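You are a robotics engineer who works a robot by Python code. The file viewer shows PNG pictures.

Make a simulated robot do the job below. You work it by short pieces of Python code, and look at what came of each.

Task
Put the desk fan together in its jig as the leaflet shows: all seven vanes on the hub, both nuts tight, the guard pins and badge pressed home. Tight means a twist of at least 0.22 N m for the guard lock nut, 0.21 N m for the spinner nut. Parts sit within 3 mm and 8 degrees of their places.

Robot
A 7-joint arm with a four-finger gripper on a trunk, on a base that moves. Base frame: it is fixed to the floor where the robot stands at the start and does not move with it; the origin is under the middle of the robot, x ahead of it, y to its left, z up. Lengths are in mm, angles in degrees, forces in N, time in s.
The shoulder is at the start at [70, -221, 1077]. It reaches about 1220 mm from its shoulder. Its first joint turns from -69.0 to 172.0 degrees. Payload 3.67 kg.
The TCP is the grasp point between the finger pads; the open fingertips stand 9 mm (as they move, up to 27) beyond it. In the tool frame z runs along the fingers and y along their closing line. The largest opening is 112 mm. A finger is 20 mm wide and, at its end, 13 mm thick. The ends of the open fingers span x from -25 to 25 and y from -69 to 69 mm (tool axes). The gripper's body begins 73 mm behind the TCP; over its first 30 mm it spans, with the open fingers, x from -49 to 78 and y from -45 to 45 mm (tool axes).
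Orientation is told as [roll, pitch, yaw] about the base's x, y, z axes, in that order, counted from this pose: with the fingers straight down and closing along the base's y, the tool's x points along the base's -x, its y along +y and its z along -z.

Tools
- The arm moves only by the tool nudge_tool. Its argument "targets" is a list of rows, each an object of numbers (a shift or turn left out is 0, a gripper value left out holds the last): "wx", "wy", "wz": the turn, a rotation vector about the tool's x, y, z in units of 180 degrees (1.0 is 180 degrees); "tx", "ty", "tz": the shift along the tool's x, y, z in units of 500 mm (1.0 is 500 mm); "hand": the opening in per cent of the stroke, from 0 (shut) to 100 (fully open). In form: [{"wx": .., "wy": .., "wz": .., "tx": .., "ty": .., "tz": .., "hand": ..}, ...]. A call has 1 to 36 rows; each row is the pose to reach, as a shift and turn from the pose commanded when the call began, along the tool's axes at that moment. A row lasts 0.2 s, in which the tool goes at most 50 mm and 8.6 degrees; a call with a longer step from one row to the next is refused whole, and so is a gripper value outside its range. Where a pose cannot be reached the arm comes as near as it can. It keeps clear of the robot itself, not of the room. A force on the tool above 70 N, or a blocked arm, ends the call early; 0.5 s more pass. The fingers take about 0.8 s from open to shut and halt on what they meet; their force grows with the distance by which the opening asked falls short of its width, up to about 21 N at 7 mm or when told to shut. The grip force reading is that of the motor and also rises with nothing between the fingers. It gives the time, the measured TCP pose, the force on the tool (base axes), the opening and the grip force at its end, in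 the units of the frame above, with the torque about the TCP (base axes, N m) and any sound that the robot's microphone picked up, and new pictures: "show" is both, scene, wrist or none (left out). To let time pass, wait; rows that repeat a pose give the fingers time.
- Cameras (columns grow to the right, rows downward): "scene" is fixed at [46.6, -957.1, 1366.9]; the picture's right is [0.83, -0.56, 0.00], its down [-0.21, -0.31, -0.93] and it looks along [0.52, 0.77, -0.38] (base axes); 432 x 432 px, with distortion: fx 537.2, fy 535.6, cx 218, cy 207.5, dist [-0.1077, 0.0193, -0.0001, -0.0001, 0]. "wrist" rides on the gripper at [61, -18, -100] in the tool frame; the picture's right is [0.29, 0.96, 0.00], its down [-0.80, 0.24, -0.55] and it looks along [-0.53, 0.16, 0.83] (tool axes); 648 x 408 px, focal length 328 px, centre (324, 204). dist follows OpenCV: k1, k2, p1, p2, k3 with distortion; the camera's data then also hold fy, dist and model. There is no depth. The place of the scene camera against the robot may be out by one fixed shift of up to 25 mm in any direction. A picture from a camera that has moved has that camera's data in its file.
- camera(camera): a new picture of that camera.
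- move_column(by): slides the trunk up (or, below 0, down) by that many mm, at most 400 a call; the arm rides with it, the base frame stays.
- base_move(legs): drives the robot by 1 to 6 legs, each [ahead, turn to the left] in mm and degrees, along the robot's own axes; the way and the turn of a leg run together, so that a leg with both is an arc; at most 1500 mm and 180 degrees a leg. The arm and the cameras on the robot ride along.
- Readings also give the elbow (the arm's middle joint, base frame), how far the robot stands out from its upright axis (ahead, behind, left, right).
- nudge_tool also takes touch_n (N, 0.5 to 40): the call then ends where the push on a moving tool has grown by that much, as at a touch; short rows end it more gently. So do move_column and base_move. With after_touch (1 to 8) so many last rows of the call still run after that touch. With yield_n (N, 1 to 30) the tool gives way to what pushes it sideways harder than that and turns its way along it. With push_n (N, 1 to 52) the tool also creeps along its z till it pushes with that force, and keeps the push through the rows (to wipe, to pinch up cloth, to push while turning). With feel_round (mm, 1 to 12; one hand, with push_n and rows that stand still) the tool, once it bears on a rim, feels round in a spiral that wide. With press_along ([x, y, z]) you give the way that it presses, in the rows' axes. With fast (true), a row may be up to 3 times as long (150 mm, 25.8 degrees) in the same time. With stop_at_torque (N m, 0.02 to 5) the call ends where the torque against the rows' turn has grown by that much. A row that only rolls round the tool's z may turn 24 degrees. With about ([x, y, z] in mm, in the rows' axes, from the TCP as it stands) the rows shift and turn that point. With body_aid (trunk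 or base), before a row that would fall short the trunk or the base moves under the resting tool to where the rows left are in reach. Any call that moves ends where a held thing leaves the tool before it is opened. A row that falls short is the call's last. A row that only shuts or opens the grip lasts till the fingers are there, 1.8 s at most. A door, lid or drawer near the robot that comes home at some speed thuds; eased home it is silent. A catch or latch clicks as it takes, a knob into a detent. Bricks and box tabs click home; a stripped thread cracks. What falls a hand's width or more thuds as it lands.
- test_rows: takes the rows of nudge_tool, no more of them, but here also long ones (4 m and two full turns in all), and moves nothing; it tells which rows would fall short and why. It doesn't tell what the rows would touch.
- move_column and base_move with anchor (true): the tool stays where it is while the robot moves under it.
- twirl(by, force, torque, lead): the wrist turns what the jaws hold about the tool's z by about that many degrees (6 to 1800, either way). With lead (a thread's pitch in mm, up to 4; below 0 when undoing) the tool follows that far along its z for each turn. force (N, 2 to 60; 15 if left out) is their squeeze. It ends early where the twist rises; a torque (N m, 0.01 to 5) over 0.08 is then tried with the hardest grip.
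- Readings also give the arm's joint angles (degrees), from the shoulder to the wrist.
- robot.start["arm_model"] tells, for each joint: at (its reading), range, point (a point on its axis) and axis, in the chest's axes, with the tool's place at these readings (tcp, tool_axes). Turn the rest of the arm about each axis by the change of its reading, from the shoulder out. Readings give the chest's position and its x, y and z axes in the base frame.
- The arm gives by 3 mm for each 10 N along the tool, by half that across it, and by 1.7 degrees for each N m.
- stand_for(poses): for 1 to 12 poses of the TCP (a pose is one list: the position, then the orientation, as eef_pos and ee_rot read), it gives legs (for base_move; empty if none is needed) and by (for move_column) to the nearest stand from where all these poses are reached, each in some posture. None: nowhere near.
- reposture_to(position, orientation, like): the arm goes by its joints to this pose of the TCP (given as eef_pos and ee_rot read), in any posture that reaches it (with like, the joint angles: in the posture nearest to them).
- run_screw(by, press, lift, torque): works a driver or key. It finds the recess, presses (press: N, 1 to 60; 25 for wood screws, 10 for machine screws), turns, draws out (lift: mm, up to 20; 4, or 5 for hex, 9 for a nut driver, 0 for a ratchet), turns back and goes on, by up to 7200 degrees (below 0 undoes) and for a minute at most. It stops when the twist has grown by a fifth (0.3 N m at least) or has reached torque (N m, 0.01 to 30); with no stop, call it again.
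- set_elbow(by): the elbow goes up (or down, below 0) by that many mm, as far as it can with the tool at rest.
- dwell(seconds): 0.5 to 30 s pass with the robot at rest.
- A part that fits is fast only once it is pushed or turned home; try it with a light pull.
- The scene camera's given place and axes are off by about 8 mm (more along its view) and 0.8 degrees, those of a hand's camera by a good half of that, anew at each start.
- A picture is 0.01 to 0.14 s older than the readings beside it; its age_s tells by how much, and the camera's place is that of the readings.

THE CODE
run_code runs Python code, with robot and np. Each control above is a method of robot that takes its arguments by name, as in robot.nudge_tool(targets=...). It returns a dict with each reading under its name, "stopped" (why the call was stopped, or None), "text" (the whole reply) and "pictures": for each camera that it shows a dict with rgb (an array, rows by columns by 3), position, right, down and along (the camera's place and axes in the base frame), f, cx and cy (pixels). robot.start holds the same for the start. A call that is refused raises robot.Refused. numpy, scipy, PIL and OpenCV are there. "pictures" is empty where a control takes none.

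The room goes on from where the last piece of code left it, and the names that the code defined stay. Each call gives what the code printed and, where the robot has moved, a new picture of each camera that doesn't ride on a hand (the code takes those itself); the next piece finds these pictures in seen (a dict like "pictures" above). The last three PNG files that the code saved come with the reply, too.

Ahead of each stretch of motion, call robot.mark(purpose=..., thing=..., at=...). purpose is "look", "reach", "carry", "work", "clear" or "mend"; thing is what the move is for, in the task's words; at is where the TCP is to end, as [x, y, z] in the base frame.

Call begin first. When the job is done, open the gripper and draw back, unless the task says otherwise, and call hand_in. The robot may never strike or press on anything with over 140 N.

Request:
begin()

```text
The code runs in /workdir/runs/start0.
clock: 0.0
eef_pos: [407.9, 166.2, 1153.7]
ee_rot: [0.0, 0.1, 0.0]
ft_force: [-0.8, -0.2, 0.2]
moment: [0.05, -0.03, -0.05]
gripper_width: 111.9
grip_force: 0.1
joint angles: [131.0, 14.1, 90.3, 115.9, 130.5, 82.5, -80.9]
elbow: [458.1, -310.2, 1414.0]
trunk travel left (down, up): [-525.0, 315.0]
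robot x, y, heading: [-1.9, 0.0, 0.0]
stands out: [546.0, 280.0, 300.0, 382.0]
chest position: [0.1, 0.0, 1076.5]
chest axes: [[1.0, 0.0, -0.0002], [0.0, 1.0, 0.0002], [0.0002, -0.0002, 1.0]]
at 0 s; pictures: scene
```

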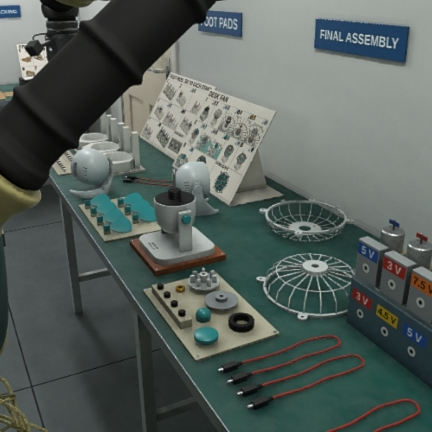

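```python
from PIL import Image
import json, cv2
print({k:v for k,v in robot.start.items() if k not in('pictures',)})
def save(p,name,s=1):
    im=Image.fromarray(p['rgb'])
    if s!=1: im=im.resize((int(im.width*s),int(im.height*s)),Image.LANCZOS)
    im.save(name)
sc=robot.camera(camera='scene')
print(sc['text'])
ps=sc['pictures']['scene']
print({k:v for k,v in ps.items() if k!='rgb'})
save(ps,'s0.png',3)
w=robot.camera(camera='wrist')
pw=w['pictures']['wrist']
print({k:v for k,v in pw.items() if k!='rgb'})
save(pw,'w0.png',2)
```

```text
{'stopped': None, 'text': 'clock: 0.0\neef_pos: [407.9, 166.2, 1153.7]\nee_rot: [0.0, 0.1, 0.0]\nft_force: [-0.8, -0.2, 0.2]\nmoment: [0.05, -0.03, -0.05]\ngripper_width: 111.9\ngrip_force: 0.1\njoint angles: [131.0, 14.1, 90.3, 115.9, 130.5, 82.5, -80.9]\nelbow: [458.1, -310.2, 1414.0]\ntrunk travel left (down, up): [-525.0, 315.0]\nrobot x, y, heading: [-1.9, 0.0, 0.0]\nstands out: [546.0, 280.0, 300.0, 382.0]\nchest position: [0.1, 0.0, 1076.5]\nchest axes: [[1.0, 0.0, -0.0002], [0.0, 1.0, 0.0002], [0.0002, -0.0002, 1.0]]', 'clock': 0.0, 'eef_pos': [407.9, 166.2, 1153.7], 'ee_rot': [0.0, 0.1, 0.0], 'ft_force': [-0.8, -0.2, 0.2], 'moment': [0.05, -0.03, -0.05], 'gripper_width': 111.9, 'grip_force': 0.1, 'joint angles': [131.0, 14.1, 90.3, 115.9, 130.5, 82.5, -80.9], 'elbow': [458.1, -310.2, 1414.0], 'trunk travel left (down, up)': [-525.0, 315.0], 'robot x, y, heading': [-1.9, 0.0, 0.0], 'stands out': [546.0, 280.0, 300.0, 382.0], 'chest position': [0.1, 0.0, 1076.5], 'chest axes': [[1.0, 0.0, -0.0002], [0.0, 1.0, 0.0002], [0.0002, -0.0002, 1.0]], 'arm_model': {'at': [131.02, 14.07, 90.32, 115.9, 130.52, 82.46, -80.86], 'range': [[-66.0, 170.0], [-23.0, 147.0], [-147.0, 147.0], [2.0, 144.0], [-164.0, 164.0], [-115.0, 115.0], [-172.0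, 172.0]], 'point': [[69.8, -136.0, 0.1], [69.8, -221.3, 0.1], [184.0, -259.2, 99.5], [456.9, -312.1, 337.2], [459.6, -154.3, 340.7], [408.1, 165.2, 297.9], [408.1, 165.2, 242.9]], 'axis': [[0.0, -1.0, 0.0002], [0.6564, -0.0001, -0.7544], [0.7318, -0.2429, 0.6368], [-0.6574, -0.0053, 0.7535], [-0.1579, 0.9787, -0.131], [-0.9872, -0.1593, -0.0001], [0.0001, 0.0002, -1.0]], 'slides': [False, False, False, False, False, False, False], 'tcp': [408.1, 165.2, 76.4], 'tool_axes': [[-1.0, -0.0004, -0.0001], [-0.0004, 1.0, 0.0002], [0.0001, 0.0002, -1.0]]}}
taken
{'position': array([  46.6, -957.1, 1366.9]), 'right': array([ 0.8289, -0.5594,  0.    ]), 'down': array([-0.2101, -0.3113, -0.9268]), 'along': array([ 0.5185,  0.7682, -0.3756]), 'f': 537.2, 'cx': 218.0, 'cy': 207.5, 'fy': 535.6, 'dist': array([-1.077e-01,  1.930e-02, -1.000e-04, -1.000e-04,  0.000e+00]), 'model': 'radial', 'age_s': 0.016}
{'position': array([ 345.8,  145.8, 1253.3]), 'right': array([-2.893e-01,  9.573e-01, -3.000e-04]), 'down': array([0.7971, 0.241 , 0.5537]), 'along': array([ 0.5301,  0.16  , -0.8327]), 'f': 328.2, 'cx': 324.0, 'cy': 204.0, 'age_s': 0.024}
at 0 s; pictures: s0.png, w0.png
```

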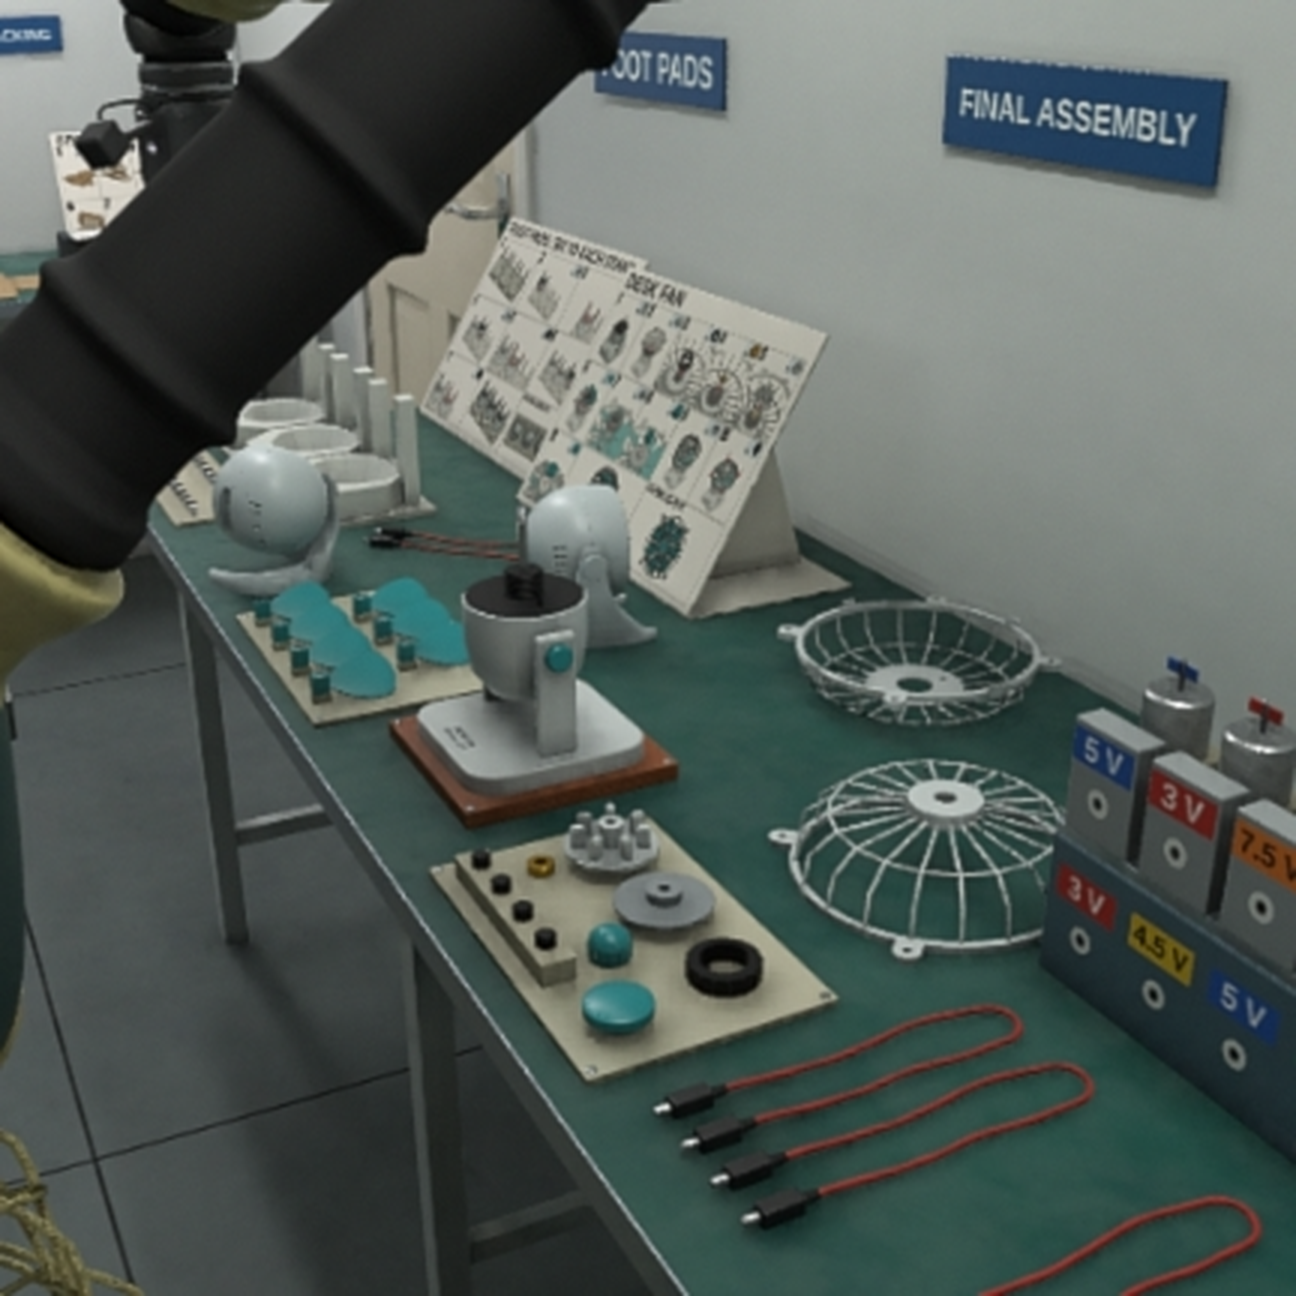

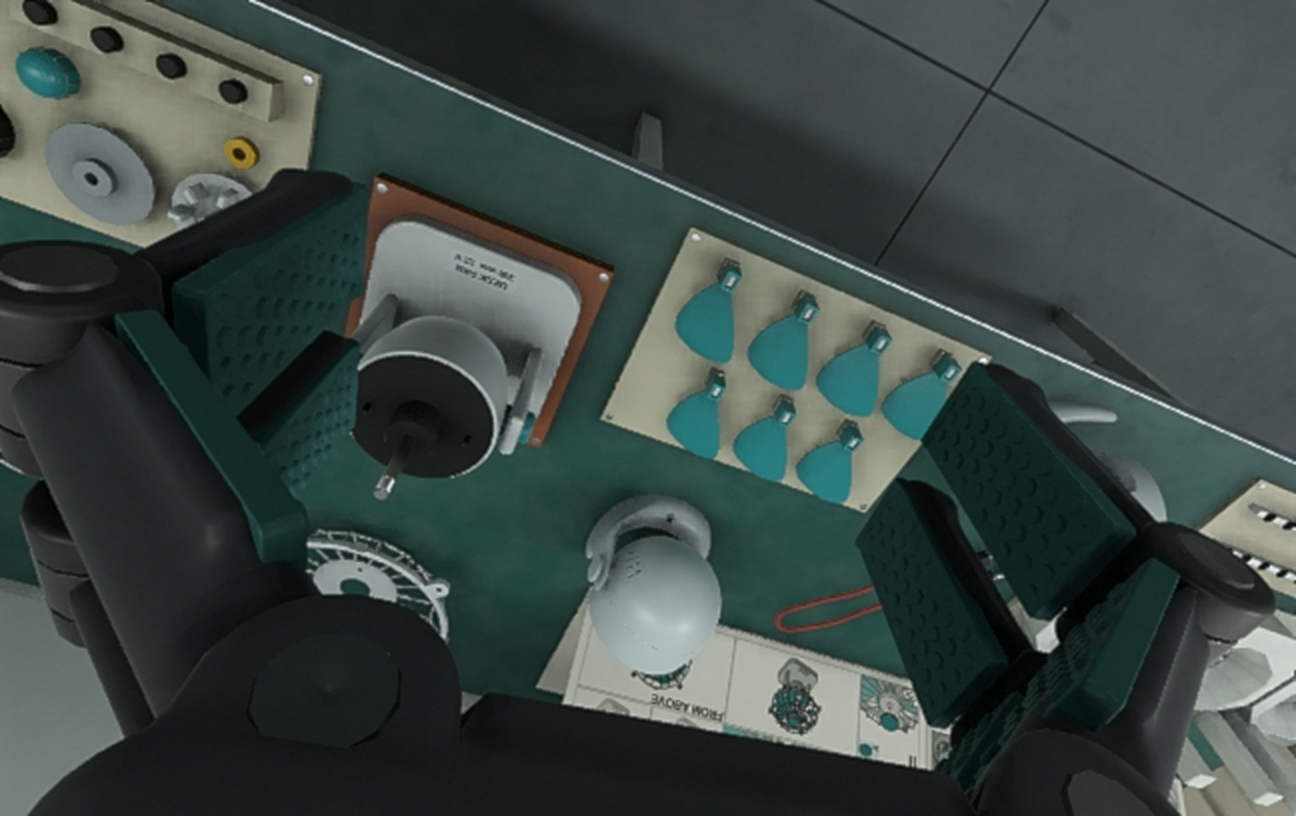

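```python
from scipy.spatial.transform import Rotation as Rot
np.set_printoptions(precision=2,suppress=True,linewidth=150)
def ray(p,u,v):
    if 'dist' in p and p.get('dist') is not None:
        K=np.array([[p['f'],0,p['cx']],[0,p.get('fy',p['f']),p['cy']],[0,0,1.]])
        x,y=cv2.undistortPoints(np.array([[[u,v]]],float),K,np.array(p['dist'],float))[0,0]
    else:
        x=(u-p['cx'])/p['f'];y=(v-p['cy'])/p['f']
    d=np.array(p['along'])+x*np.array(p['right'])+y*np.array(p['down'])
    return np.array(p['position'],float),d/np.linalg.norm(d)
def proj(p,X):
    X=np.atleast_2d(np.array(X,float))-p['position']
    x=X@p['right'];y=X@p['down'];z=X@p['along']
    x=x/z;y=y/z
    if 'dist' in p and p.get('dist') is not None:
        k=p['dist'];r2=x*x+y*y;s=1+k[0]*r2+k[1]*r2*r2
        x=x*s;y=y*s
    return np.c_[p['cx']+p['f']*x,p['cy']+p.get('fy',p['f'])*y]
def onz(p,u,v,z):
    o,d=ray(p,u,v);return o+d*(z-o[2])/d[2]
def tri(obs):
    A=np.zeros((3,3));b=np.zeros(3);rs=[]
    for p,u,v in obs:
        o,d=ray(p,u,v);M=np.eye(3)-np.outer(d,d);A+=M;b+=M@o;rs.append((o,M))
    X=np.linalg.solve(A,b)
    return X,[round(float(np.linalg.norm(M@(X-o))),2) for o,M in rs]
pts={'washer':((541,865),(241,152)),'jig corner RF':((470,811),(382,187)),'jig LF':((397,722),(603,277)),'tray c':((439,872),(308,79)),'vtray c':((318,720),(696,236)),'cap':((664,888),(93,178)),'spinner':((609,938),(47,70)),'pin1':((481,858),(232,91)),'rguard':((914,684),(352,590)),'shaftboss':((524,568),(410,425))}
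for k,(a,b) in pts.items():
    print(k,*tri([(ps,a[0]/3,a[1]/3),(pw,b[0]/2,b[1]/2)]))
def crop(p,box,s,name,rot=0,gain=1.0):
    im=Image.fromarray(np.clip(p['rgb'].astype(float)*gain,0,255).astype(np.uint8)).crop(box)
    im=im.resize((int(im.width*s),int(im.height*s)),Image.BICUBIC)
    if rot: im=im.rotate(rot,expand=True)
    im.save(name)
crop(ps,(160,80,290,210),9,'a.png')
crop(ps,(120,160,300,370),6,'b.png')
```

```text
washer [529.43 -93.79 780.13] [3.58, 3.58]
jig corner RF [524.28   1.83 781.96] [3.06, 3.06]
jig LF [543.62 168.12 784.63] [3.41, 3.41]
tray c [469.96 -52.42 774.12] [3.11, 3.11]
vtray c [496.16 226.48 776.09] [3.85, 3.85]
cap [ 572.04 -185.46  792.82] [3.68, 3.68]
spinner [ 511.81 -208.13  786.52] [5.26, 5.26]
pin1 [485.17 -88.62 798.05] [3.36, 3.36]
rguard [972.09   0.38 773.79] [2.31, 2.31]
shaftboss [613.12  72.49 932.28] [7.98, 7.98]
at 0 s; pictures: a.png, b.png
```

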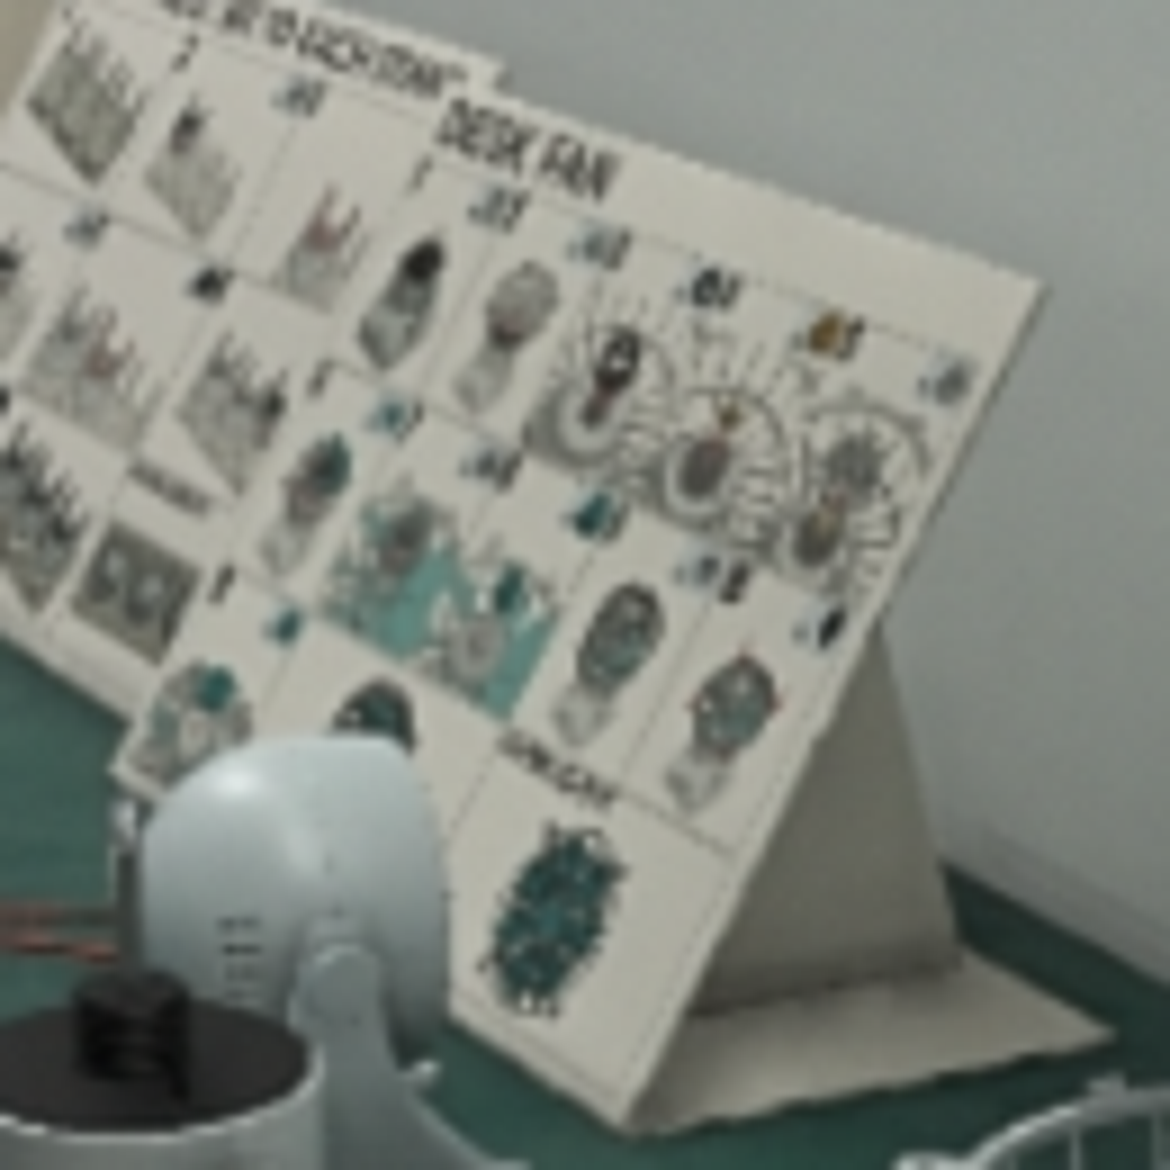

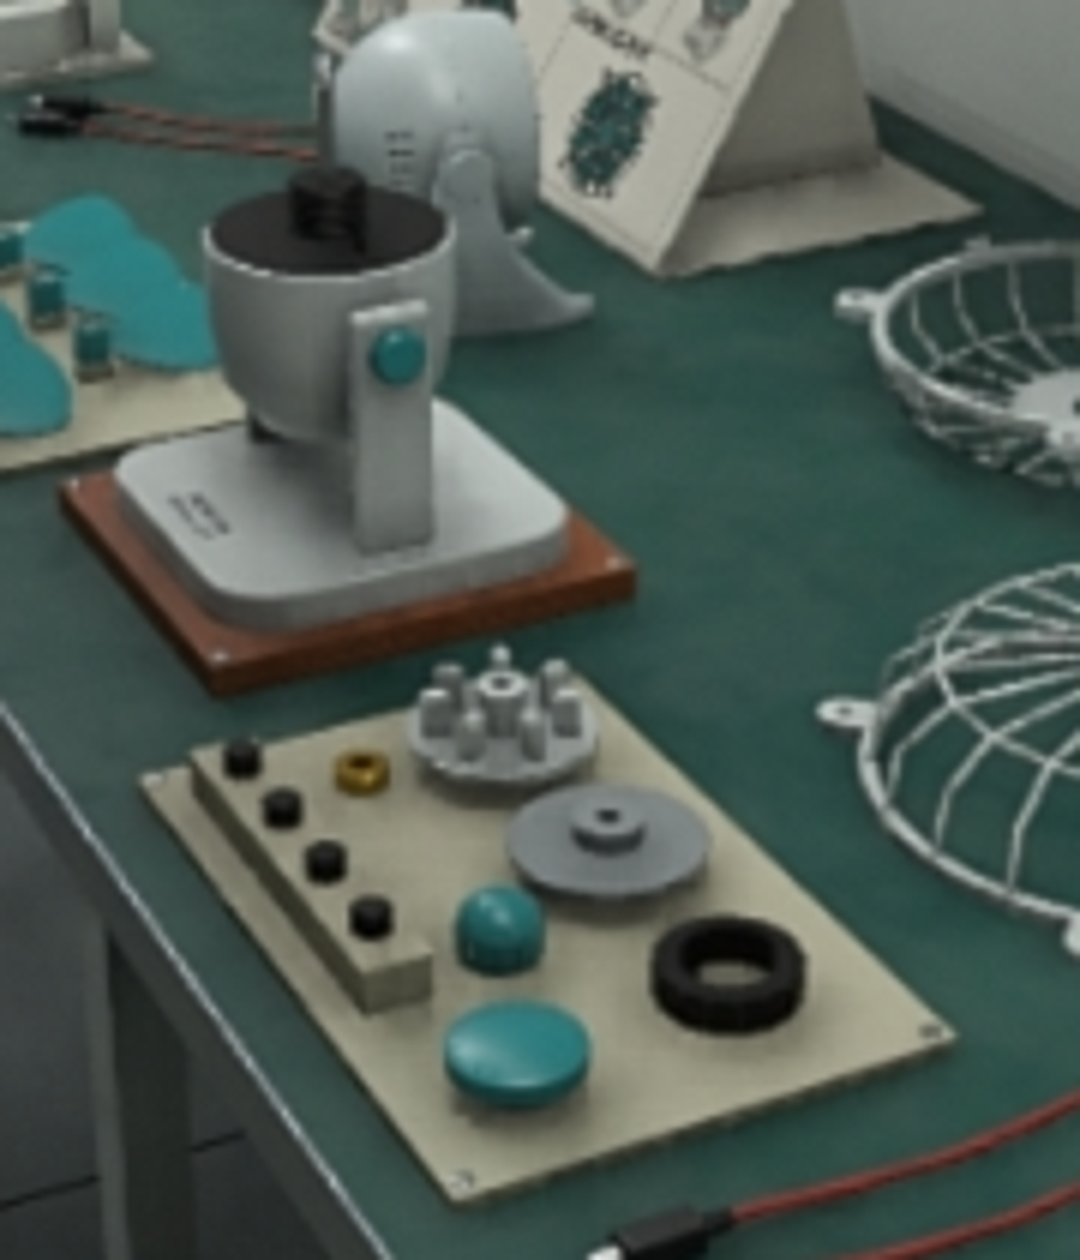

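```python
for n,uv in dict(br=(690,612),bl=(518,495),fg=(945,797),fgrim=(905,950),heater=(600,640),standback=(850,583)).items():
    print(n,onz(ps,uv[0]/3,uv[1]/3,770))
print(tri([(ps,(160+555/9),(80+910/9)),(pw,660/2,665/2)]))
print(tri([(ps,(120+325/6),(160+60/6)),(pw,383/2,490/2)]))
for z in (950,1000,1050): print(z,onz(ps,828/3,334/3,z))
crop(pw,(260,290,500,408),5,'a.png',rot=180,gain=1.3)
crop(pw,(150,80,330,270),6,'b.png',gain=1.5)
crop(pw,(290,100,500,270),6,'c.png',gain=1.3)
```

```text
br [916.23 266.83 770.  ]
bl [966.1  703.81 770.  ]
fg [ 855.38 -164.91  770.  ]
fgrim [ 685.2  -306.76  770.  ]
heater [802.5  255.53 770.  ]
standback [1103.51  240.35  770.  ]
(array([934.11, 337.05, 819.69]), [0.52, 0.52])
(array([618.04,  74.43, 980.74]), [4.13, 4.13])
950 [1339.5   570.55  950.  ]
1000 [1184.44  387.33 1000.  ]
1050 [1029.38  204.12 1050.  ]
at 0 s; pictures: a.png, b.png, c.png
```

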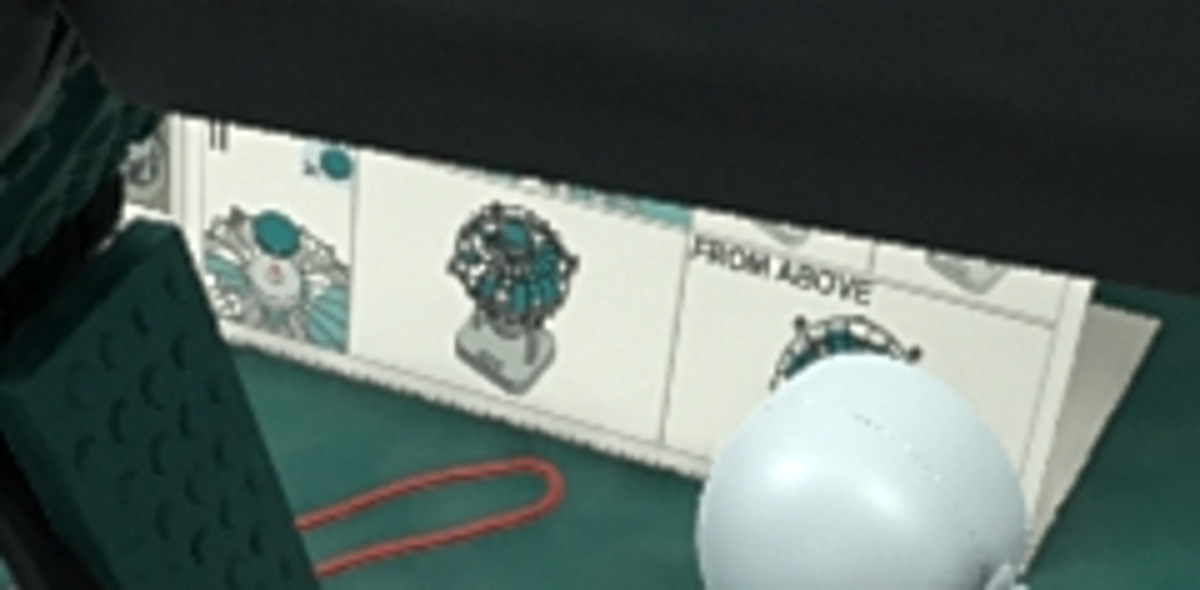

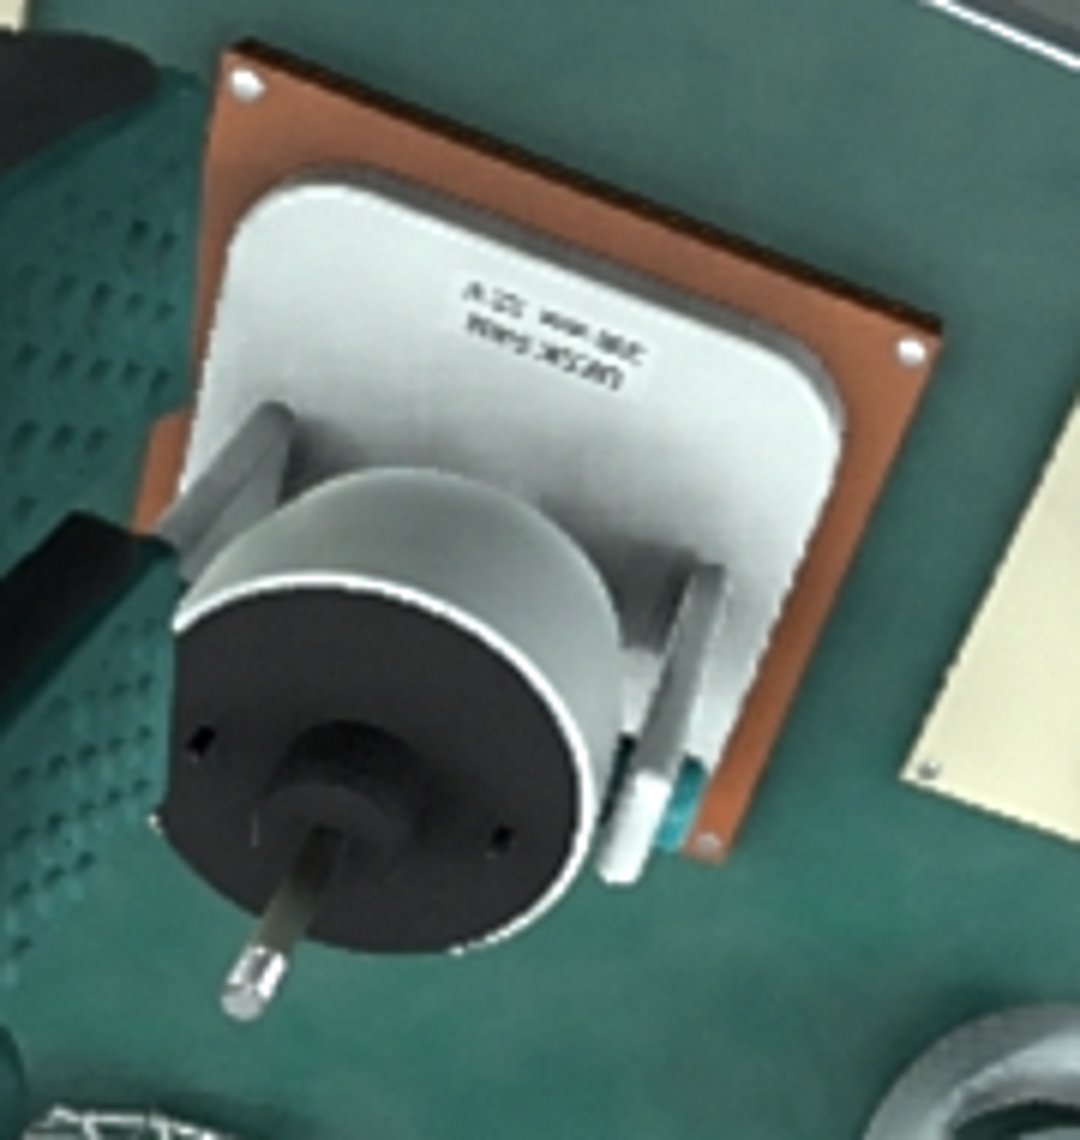

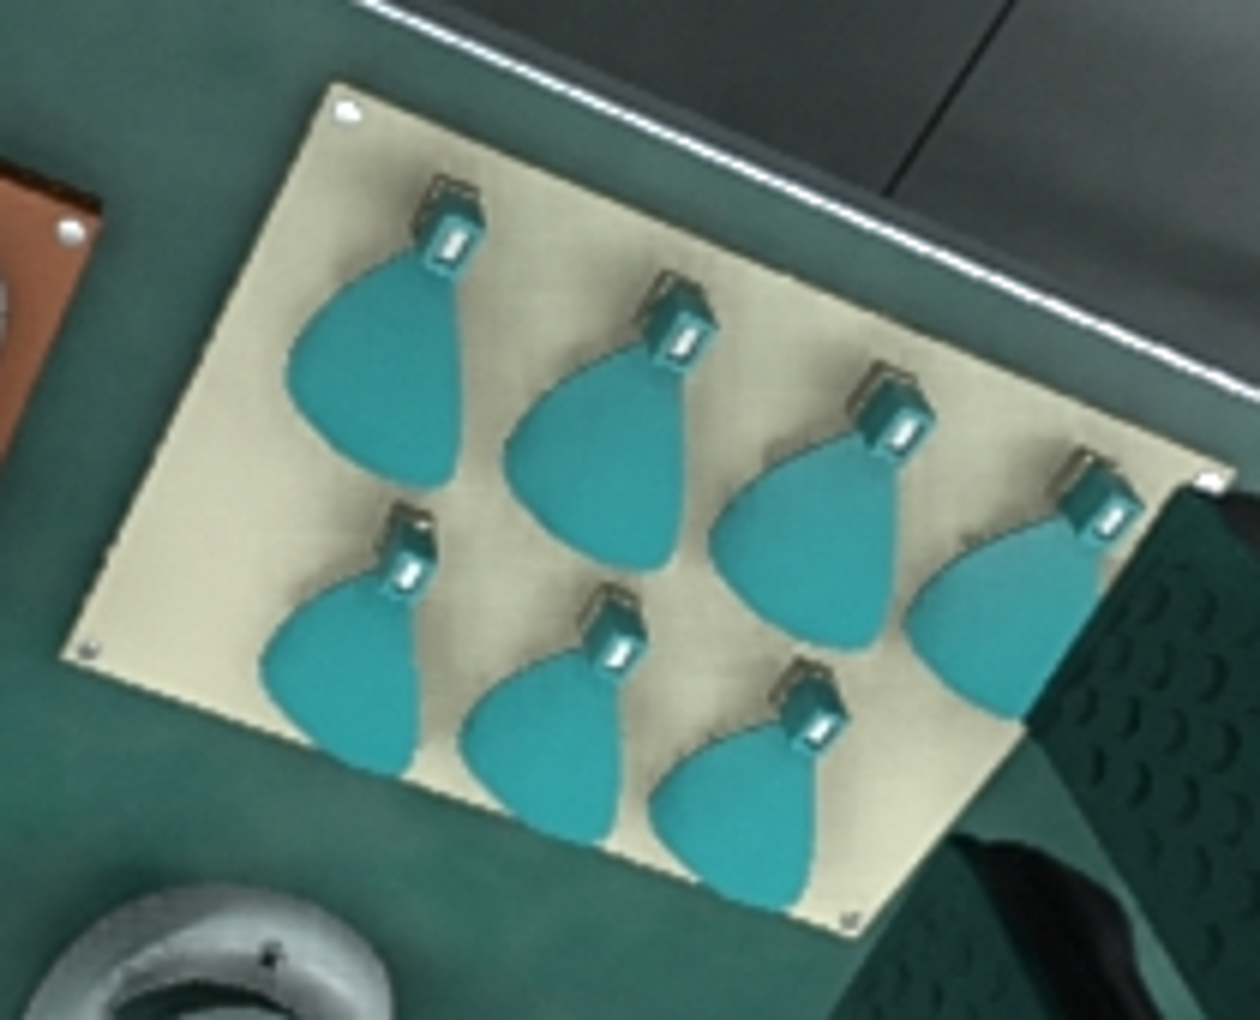

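```python
R0=np.diag([-1.,1,-1])
def Rof(rpy): return Rot.from_euler('xyz',rpy,degrees=True).as_matrix()@R0
def rpyof(R): return Rot.from_matrix(R@R0.T).as_euler('xyz',degrees=True)
class S: pass
S.r=robot.start; S.pics=[]; S.hand=100
S.cp=np.array(robot.start['eef_pos']); S.cR=Rof(robot.start['ee_rot'])
def pose(r=None):
    r=r or S.r
    return np.array(r['eef_pos'],float),Rof(r['ee_rot'])
def row(p,R,p0,Rb,hand=None):
    t=Rb.T@(np.array(p,float)-p0)/500; w=Rot.from_matrix(Rb.T@R).as_rotvec()/np.pi
    d=dict(tx=t[0],ty=t[1],tz=t[2],wx=w[0],wy=w[1],wz=w[2])
    d={k:float(v) for k,v in d.items()}
    if hand is not None: d['hand']=float(np.clip(hand,0,100))
    return d
def brief(r):
    print('t',r['clock'],'pos',r['eef_pos'],'rot',r['ee_rot'],'F',r['ft_force'],'M',r['moment'],'w',r['gripper_width'],'gf',r['grip_force'],'stop:',r['stopped'])
    known=('clock','eef_pos','ee_rot','ft_force','moment','gripper_width','grip_force','joint angles','elbow','trunk travel','robot x','stands out','chest')
    for l in r['text'].split('\n'):
        if not l.startswith(known): print('   >',l)
    print('   q',r['joint angles'],'elbow',r['elbow'],'chest z',r['chest position'][2])
def camof(p,R):
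    return dict(position=p+R@CT, right=R@CR[:,0],down=R@CR[:,1],along=R@CR[:,2],f=328.2,cx=324.,cy=204.)
p_,R_=pose()
CT=R_.T@(pw['position']-p_); CR=R_.T@np.c_[pw['right'],pw['down'],pw['along']]
print(CT,CR.round(4).tolist())
LB=np.array([[916,267,770],[966,704,770],[1115,687,1040],[1065,250,1040]],float)
for pos,rpy in [((800,400,1030),(0,-35,0)),((800,420,1030),(0,-35,5)),((780,400,1040),(0,-35,0))]:
    c=camof(np.array(pos,float),Rof(rpy))
    print(pos,rpy,proj(c,LB).round().tolist(),c['position'])
    print(robot.test_rows(targets=[row(pos,Rof(rpy),S.cp,S.cR)])['text'])
```

```text
[ 62.27 -20.4  -99.49] [[0.2893, -0.7961, -0.5316], [0.9573, 0.241, 0.16], [0.0008, -0.5551, 0.8318]]
(800, 400, 1030) (0, -35, 0) [[204.0, -47.0], [557.0, 118.0], [470.0, 338.0], [121.0, 264.0]] [ 691.92  379.6  1075.78]
every row is in reach
(800, 420, 1030) (0, -35, 5) [[168.0, -76.0], [519.0, 121.0], [430.0, 331.0], [68.0, 252.0]] [ 694.11  390.26 1075.78]
every row is in reach
(780, 400, 1040) (0, -35, 0) [[209.0, -33.0], [543.0, 121.0], [461.0, 330.0], [131.0, 258.0]] [ 671.92  379.6  1085.78]
every row is in reach
at 0 s; pictures: scene
```

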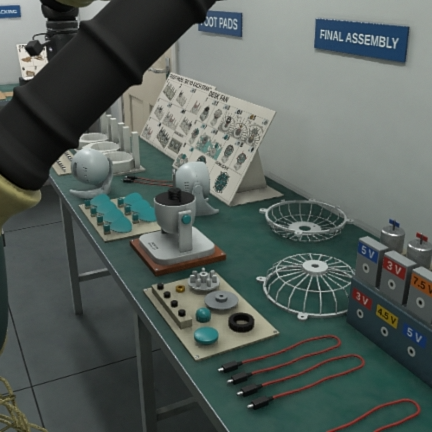

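```python
from scipy.spatial.transform import Slerp
def plan(p0,Rb,wps,v=44.,w=7.8,rnd=30.,acc=16.,h0=None):
    # wps: list of (pos,R,hand or None); returns list of (p,R,hand) at 0.2 s steps on a rounded path
    P=[np.array(p0,float)]+[np.array(x[0],float) for x in wps]; Rs=[Rb]+[x[1] for x in wps]
    H=[S.hand if h0 is None else h0]
    for x in wps: H.append(H[-1] if len(x)<3 or x[2] is None else x[2])
    L=[max(np.linalg.norm(P[i+1]-P[i]),np.degrees(Rot.from_matrix(Rs[i].T@Rs[i+1]).magnitude())*v/w,1e-3) for i in range(len(wps))]
    s=np.r_[0,np.cumsum(L)]; T=s[-1]
    sl=Slerp(s,Rot.from_matrix(np.array(Rs)))
    PP=np.array(P)
    def at(u):
        k=min(rnd,u,T-u) if len(wps)>1 else 0
        us=np.clip(u+np.linspace(-k,k,15),0,T)
        return np.array([np.interp(us,s,PP[:,j]).mean() for j in range(3)]), sl(us).mean().as_matrix(), float(np.interp(u,s,H))
    n=1
    while True:
        st=np.minimum(v,acc*np.minimum(np.arange(1,n+1),np.arange(n,0,-1)))
        if st.sum()>=T: break
        n+=1
    u=np.cumsum(st)/st.sum()*T
    return [at(min(x,T)) for x in u]
def done(r,last=None):
    S.r=r
    if r['stopped'] is None and last is not None: S.cp,S.cR=np.array(last[0],float),last[1]
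    else: S.cp,S.cR=pose(r)
    if 'wrist' in r.get('pictures',{}): keep(r)
    return r
def keep(r):
    p=dict(r['pictures']['wrist']); p['tp'],p['tR']=pose(S.r); p['w']=S.r['gripper_width']; p['i']=len(S.pics); S.pics.append(p); S.w=p
    return p
def go(wps,show='wrist',q=False,v=44.,w=7.8,rnd=30.,acc=16.,hold=0,**kw):
    pts=plan(S.cp,S.cR,wps,v,w,rnd,acc)
    pts+= [pts[-1]]*hold
    usehand=any(len(x)>2 and x[2] is not None for x in wps)
    while pts:
        ch,pts=pts[:36],pts[36:]
        rows=[row(p,R,S.cp,S.cR,h if usehand else None) for p,R,h in ch]
        r=robot.nudge_tool(targets=rows,show=show if not pts else 'none',**kw)
        if usehand: S.hand=ch[-1][2]
        done(r,ch[-1])
        if r['stopped']: break
    if not q: brief(r)
    return r
def snap():
    r=robot.camera(camera='wrist'); return keep(r)
keep(w)
tgt=[800,420,1035]
robot.mark(purpose='look',thing='leaflet',at=tgt)
r=go([((620,310,1140),Rof((0,-17,0))),(tgt,Rof((0,-40,0)))],rnd=80)
crop(S.w,(0,0,648,408),2.4,'a.png',rot=180,gain=1.1)
```

```text
t 3.3 pos [799.7, 421.1, 1033.3] rot [0.0, -39.8, 0.0] F [0.1, 1.0, -0.4] M [0.02, -0.03, -0.01] w 111.9 gf 0.0 stop: None
   > joints allow a turn about the tool's z of: [260.0, -70.0]
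   q [119.8, -19.0, 66.7, 65.7, 89.3, 68.1, -93.2] elbow [491.0, -19.3, 1303.5] chest z 1076.1
at 3 s; pictures: scene, a.png
```

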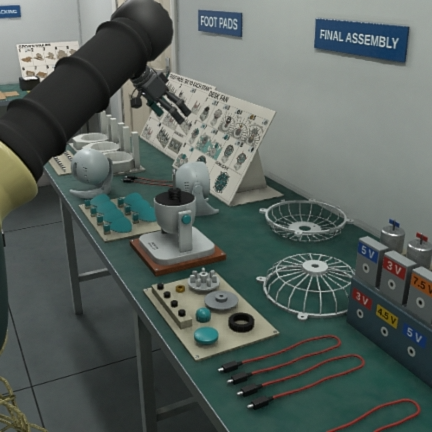

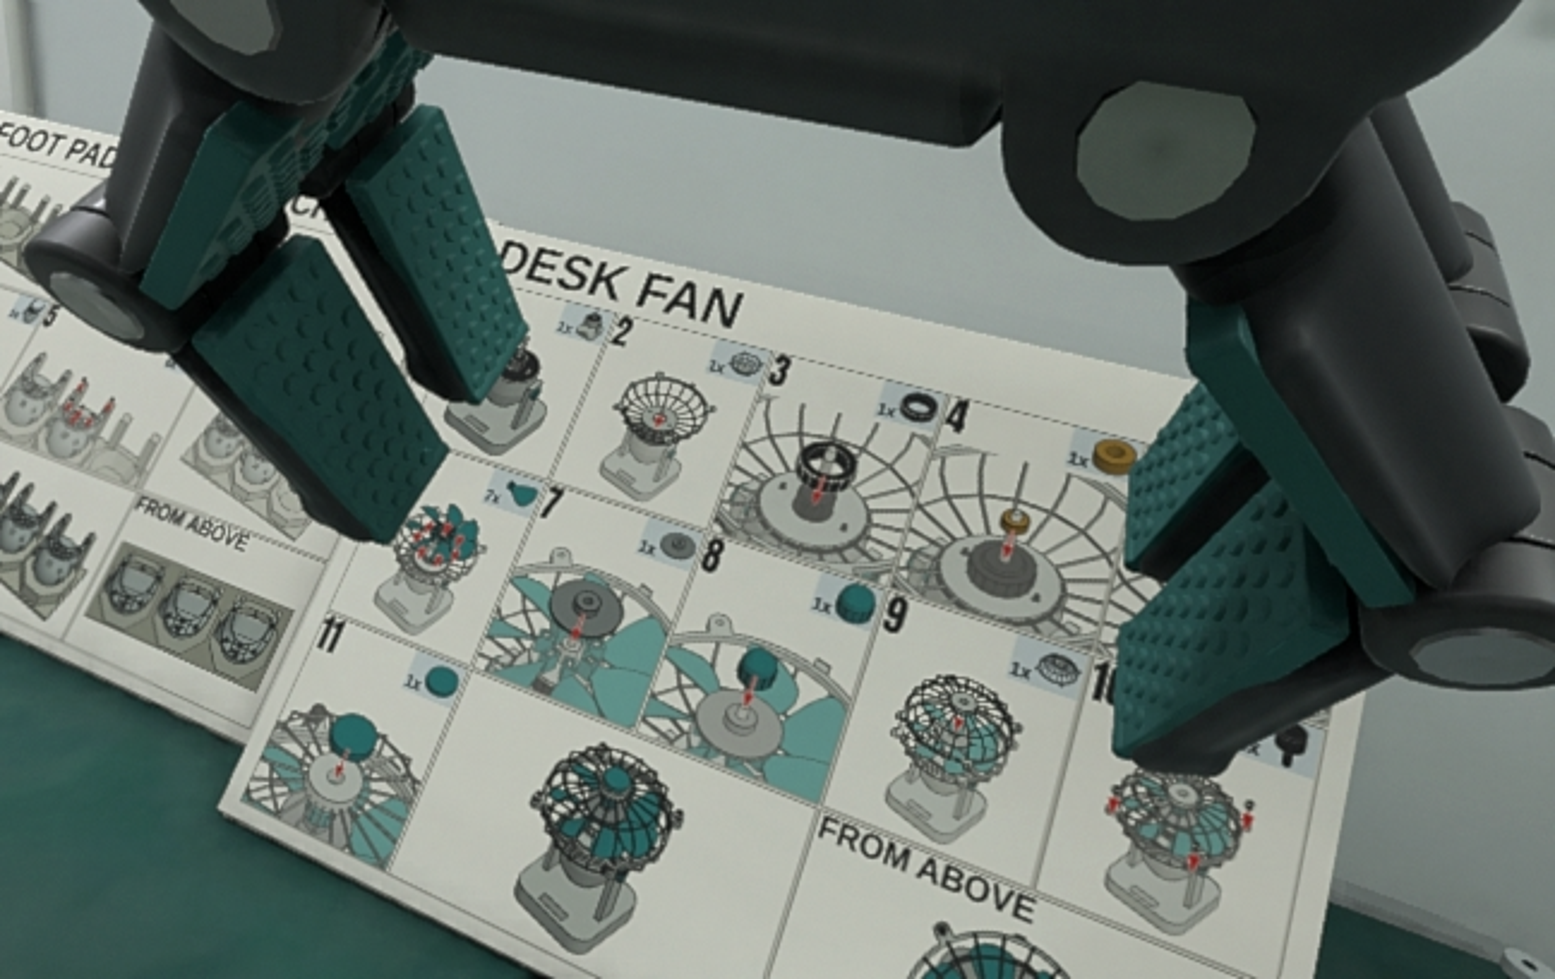

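```python
def avgsnap(n=4):
    ims=[]
    for i in range(n):
        r=robot.camera(camera='wrist'); ims.append(r['pictures']['wrist']['rgb'].astype(float))
    p=keep(r); p['rgb']=np.mean(ims,0).round().astype(np.uint8); return p
L=avgsnap()
def cr(x0,y0,x1,y1,s,n): crop(L,(int(648-x1/2.4),int(408-y1/2.4),int(648-x0/2.4),int(408-y0/2.4)),s,n,rot=180,gain=1.2)
cr(540,300,1160,680,6,'a.png')
cr(330,450,900,830,6,'b.png')
cr(480,600,1380,979,4,'c.png')
```

```text
at 3 s; pictures: a.png, b.png, c.png
```

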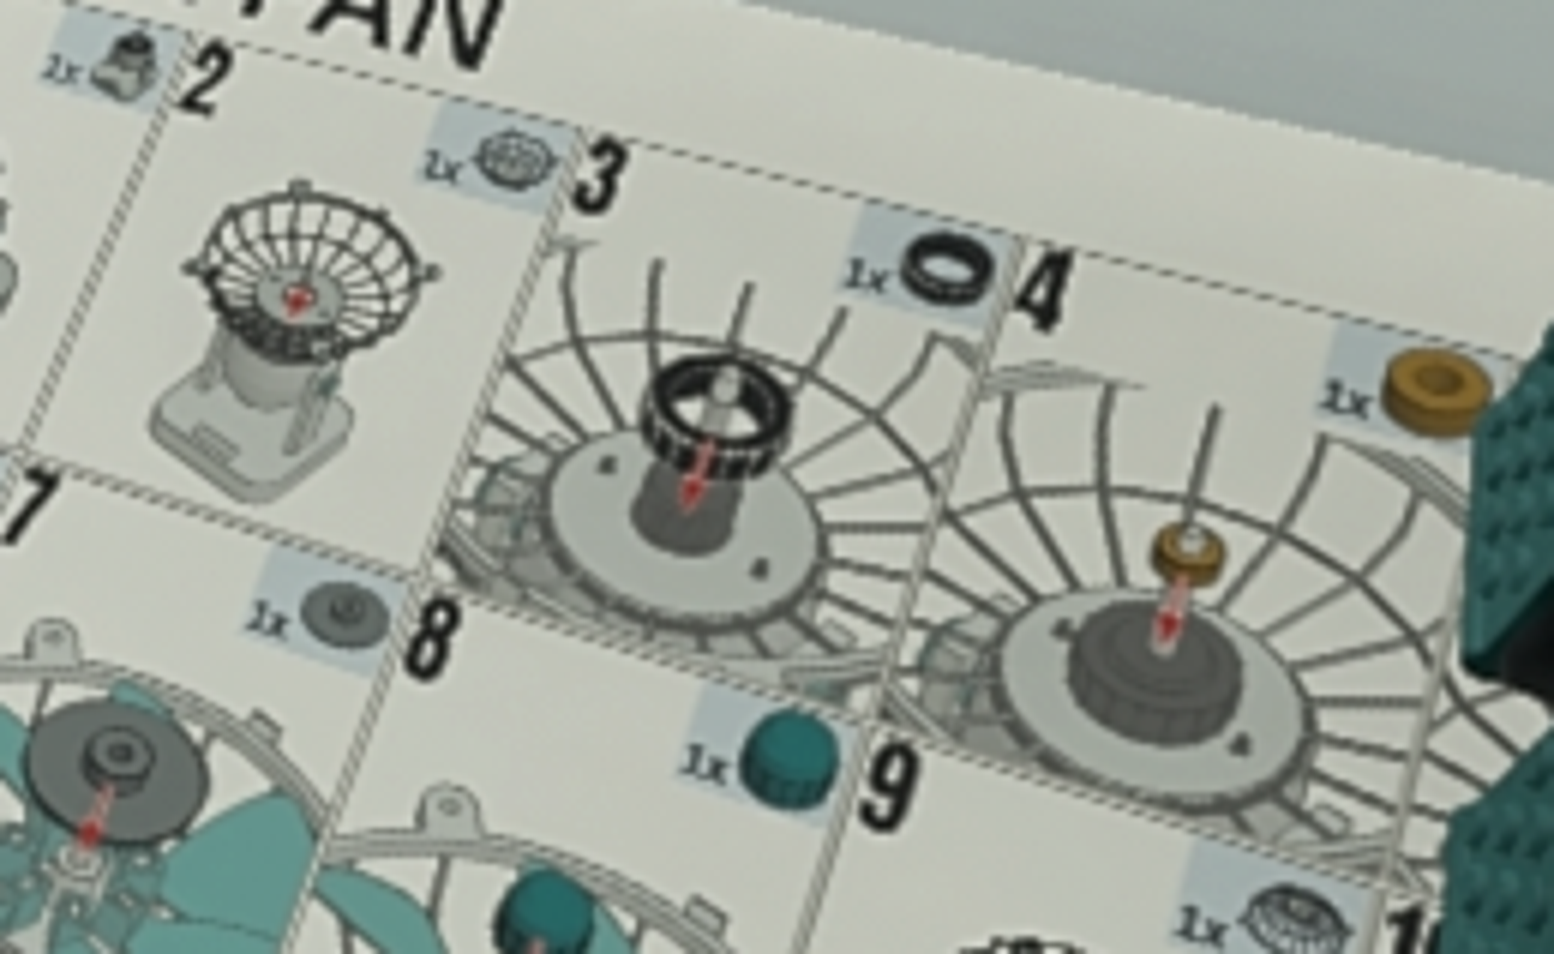

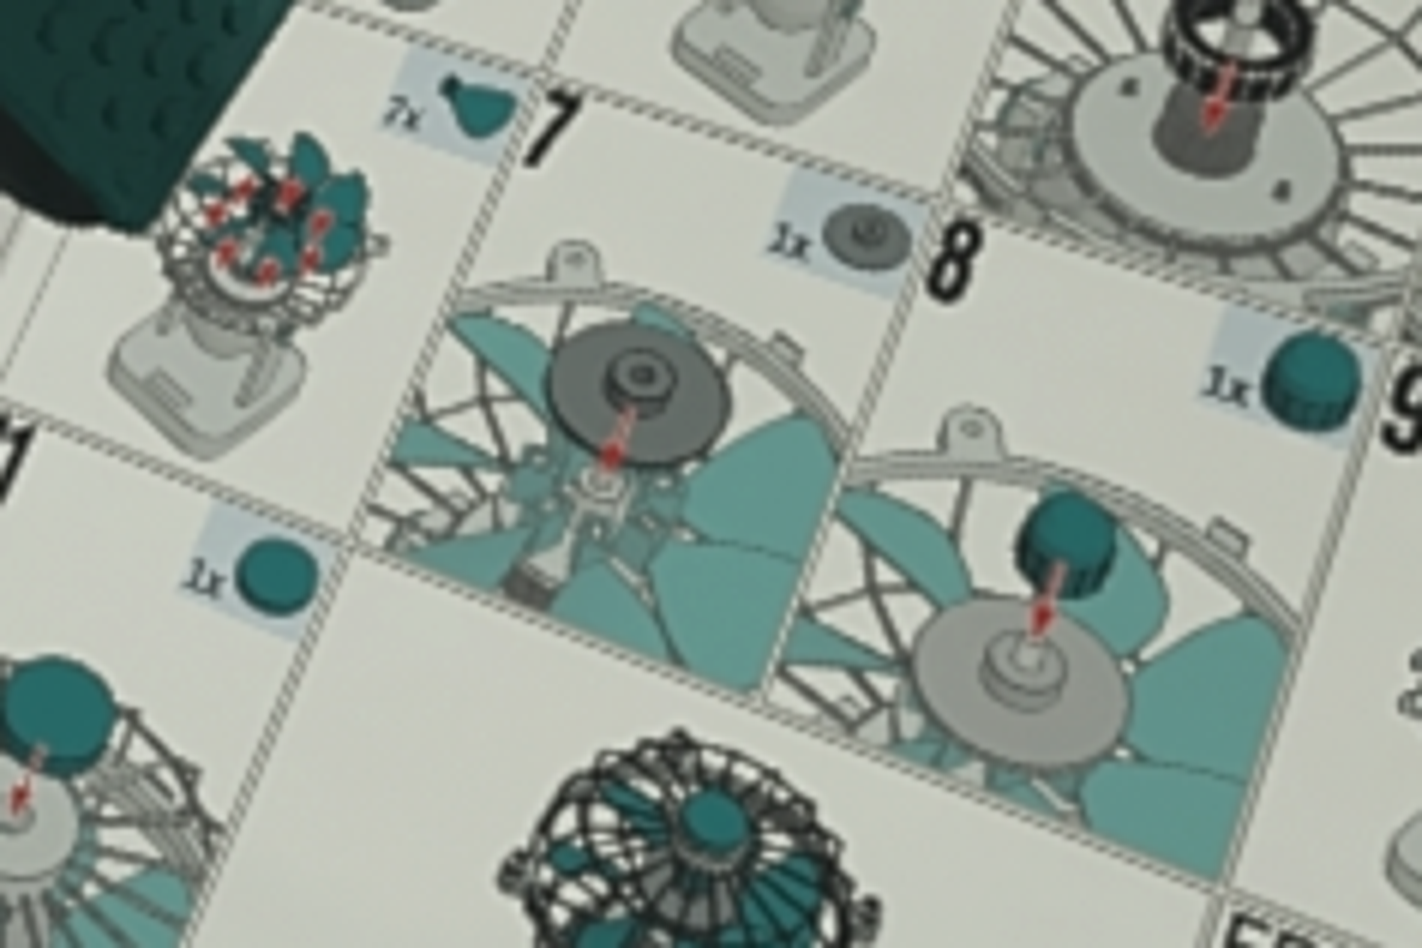

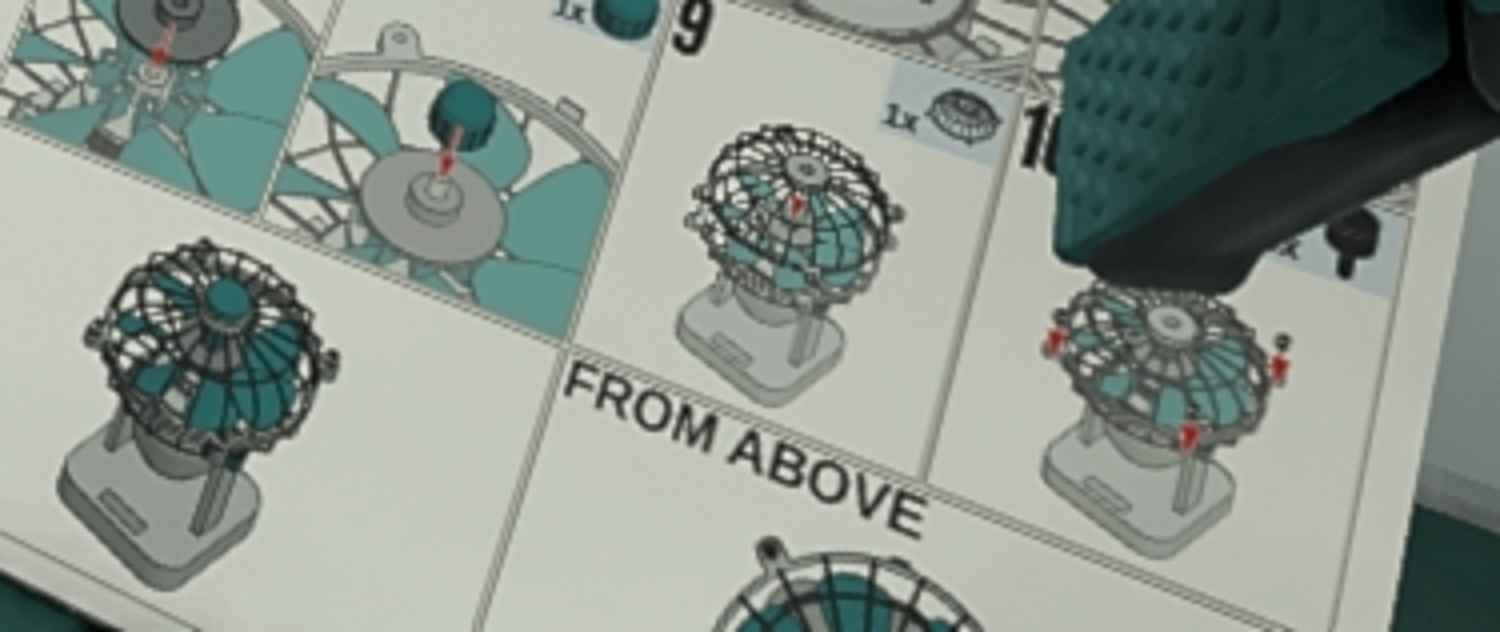

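```python
tgt=[840,-10,1010]
robot.mark(purpose='reach',thing='rear guard',at=[870,0,815])
r=go([((825,230,1060),Rof((0,-20,0))),(tgt,Rof((0,0,0)))],rnd=100)
A=avgsnap()
crop(A,(0,0,648,408),2.4,'a.png',gain=1.1)
crop(A,(200,80,470,330),5,'b.png',gain=1.1)
```

```text
t 6.2 pos [837.7, -10.3, 1009.3] rot [0.3, -0.1, 0.2] F [0.4, 0.6, -0.5] M [-0.06, 0.01, 0.03] w 111.9 gf 0.0 stop: None
   > joints allow a turn about the tool's z of: [320.0, -50.0]
   q [113.6, 21.5, 70.7, 80.6, 113.5, 83.9, -126.1] elbow [531.3, -380.7, 1264.7] chest z 1076.6
at 6 s; pictures: scene, a.png, b.png
```

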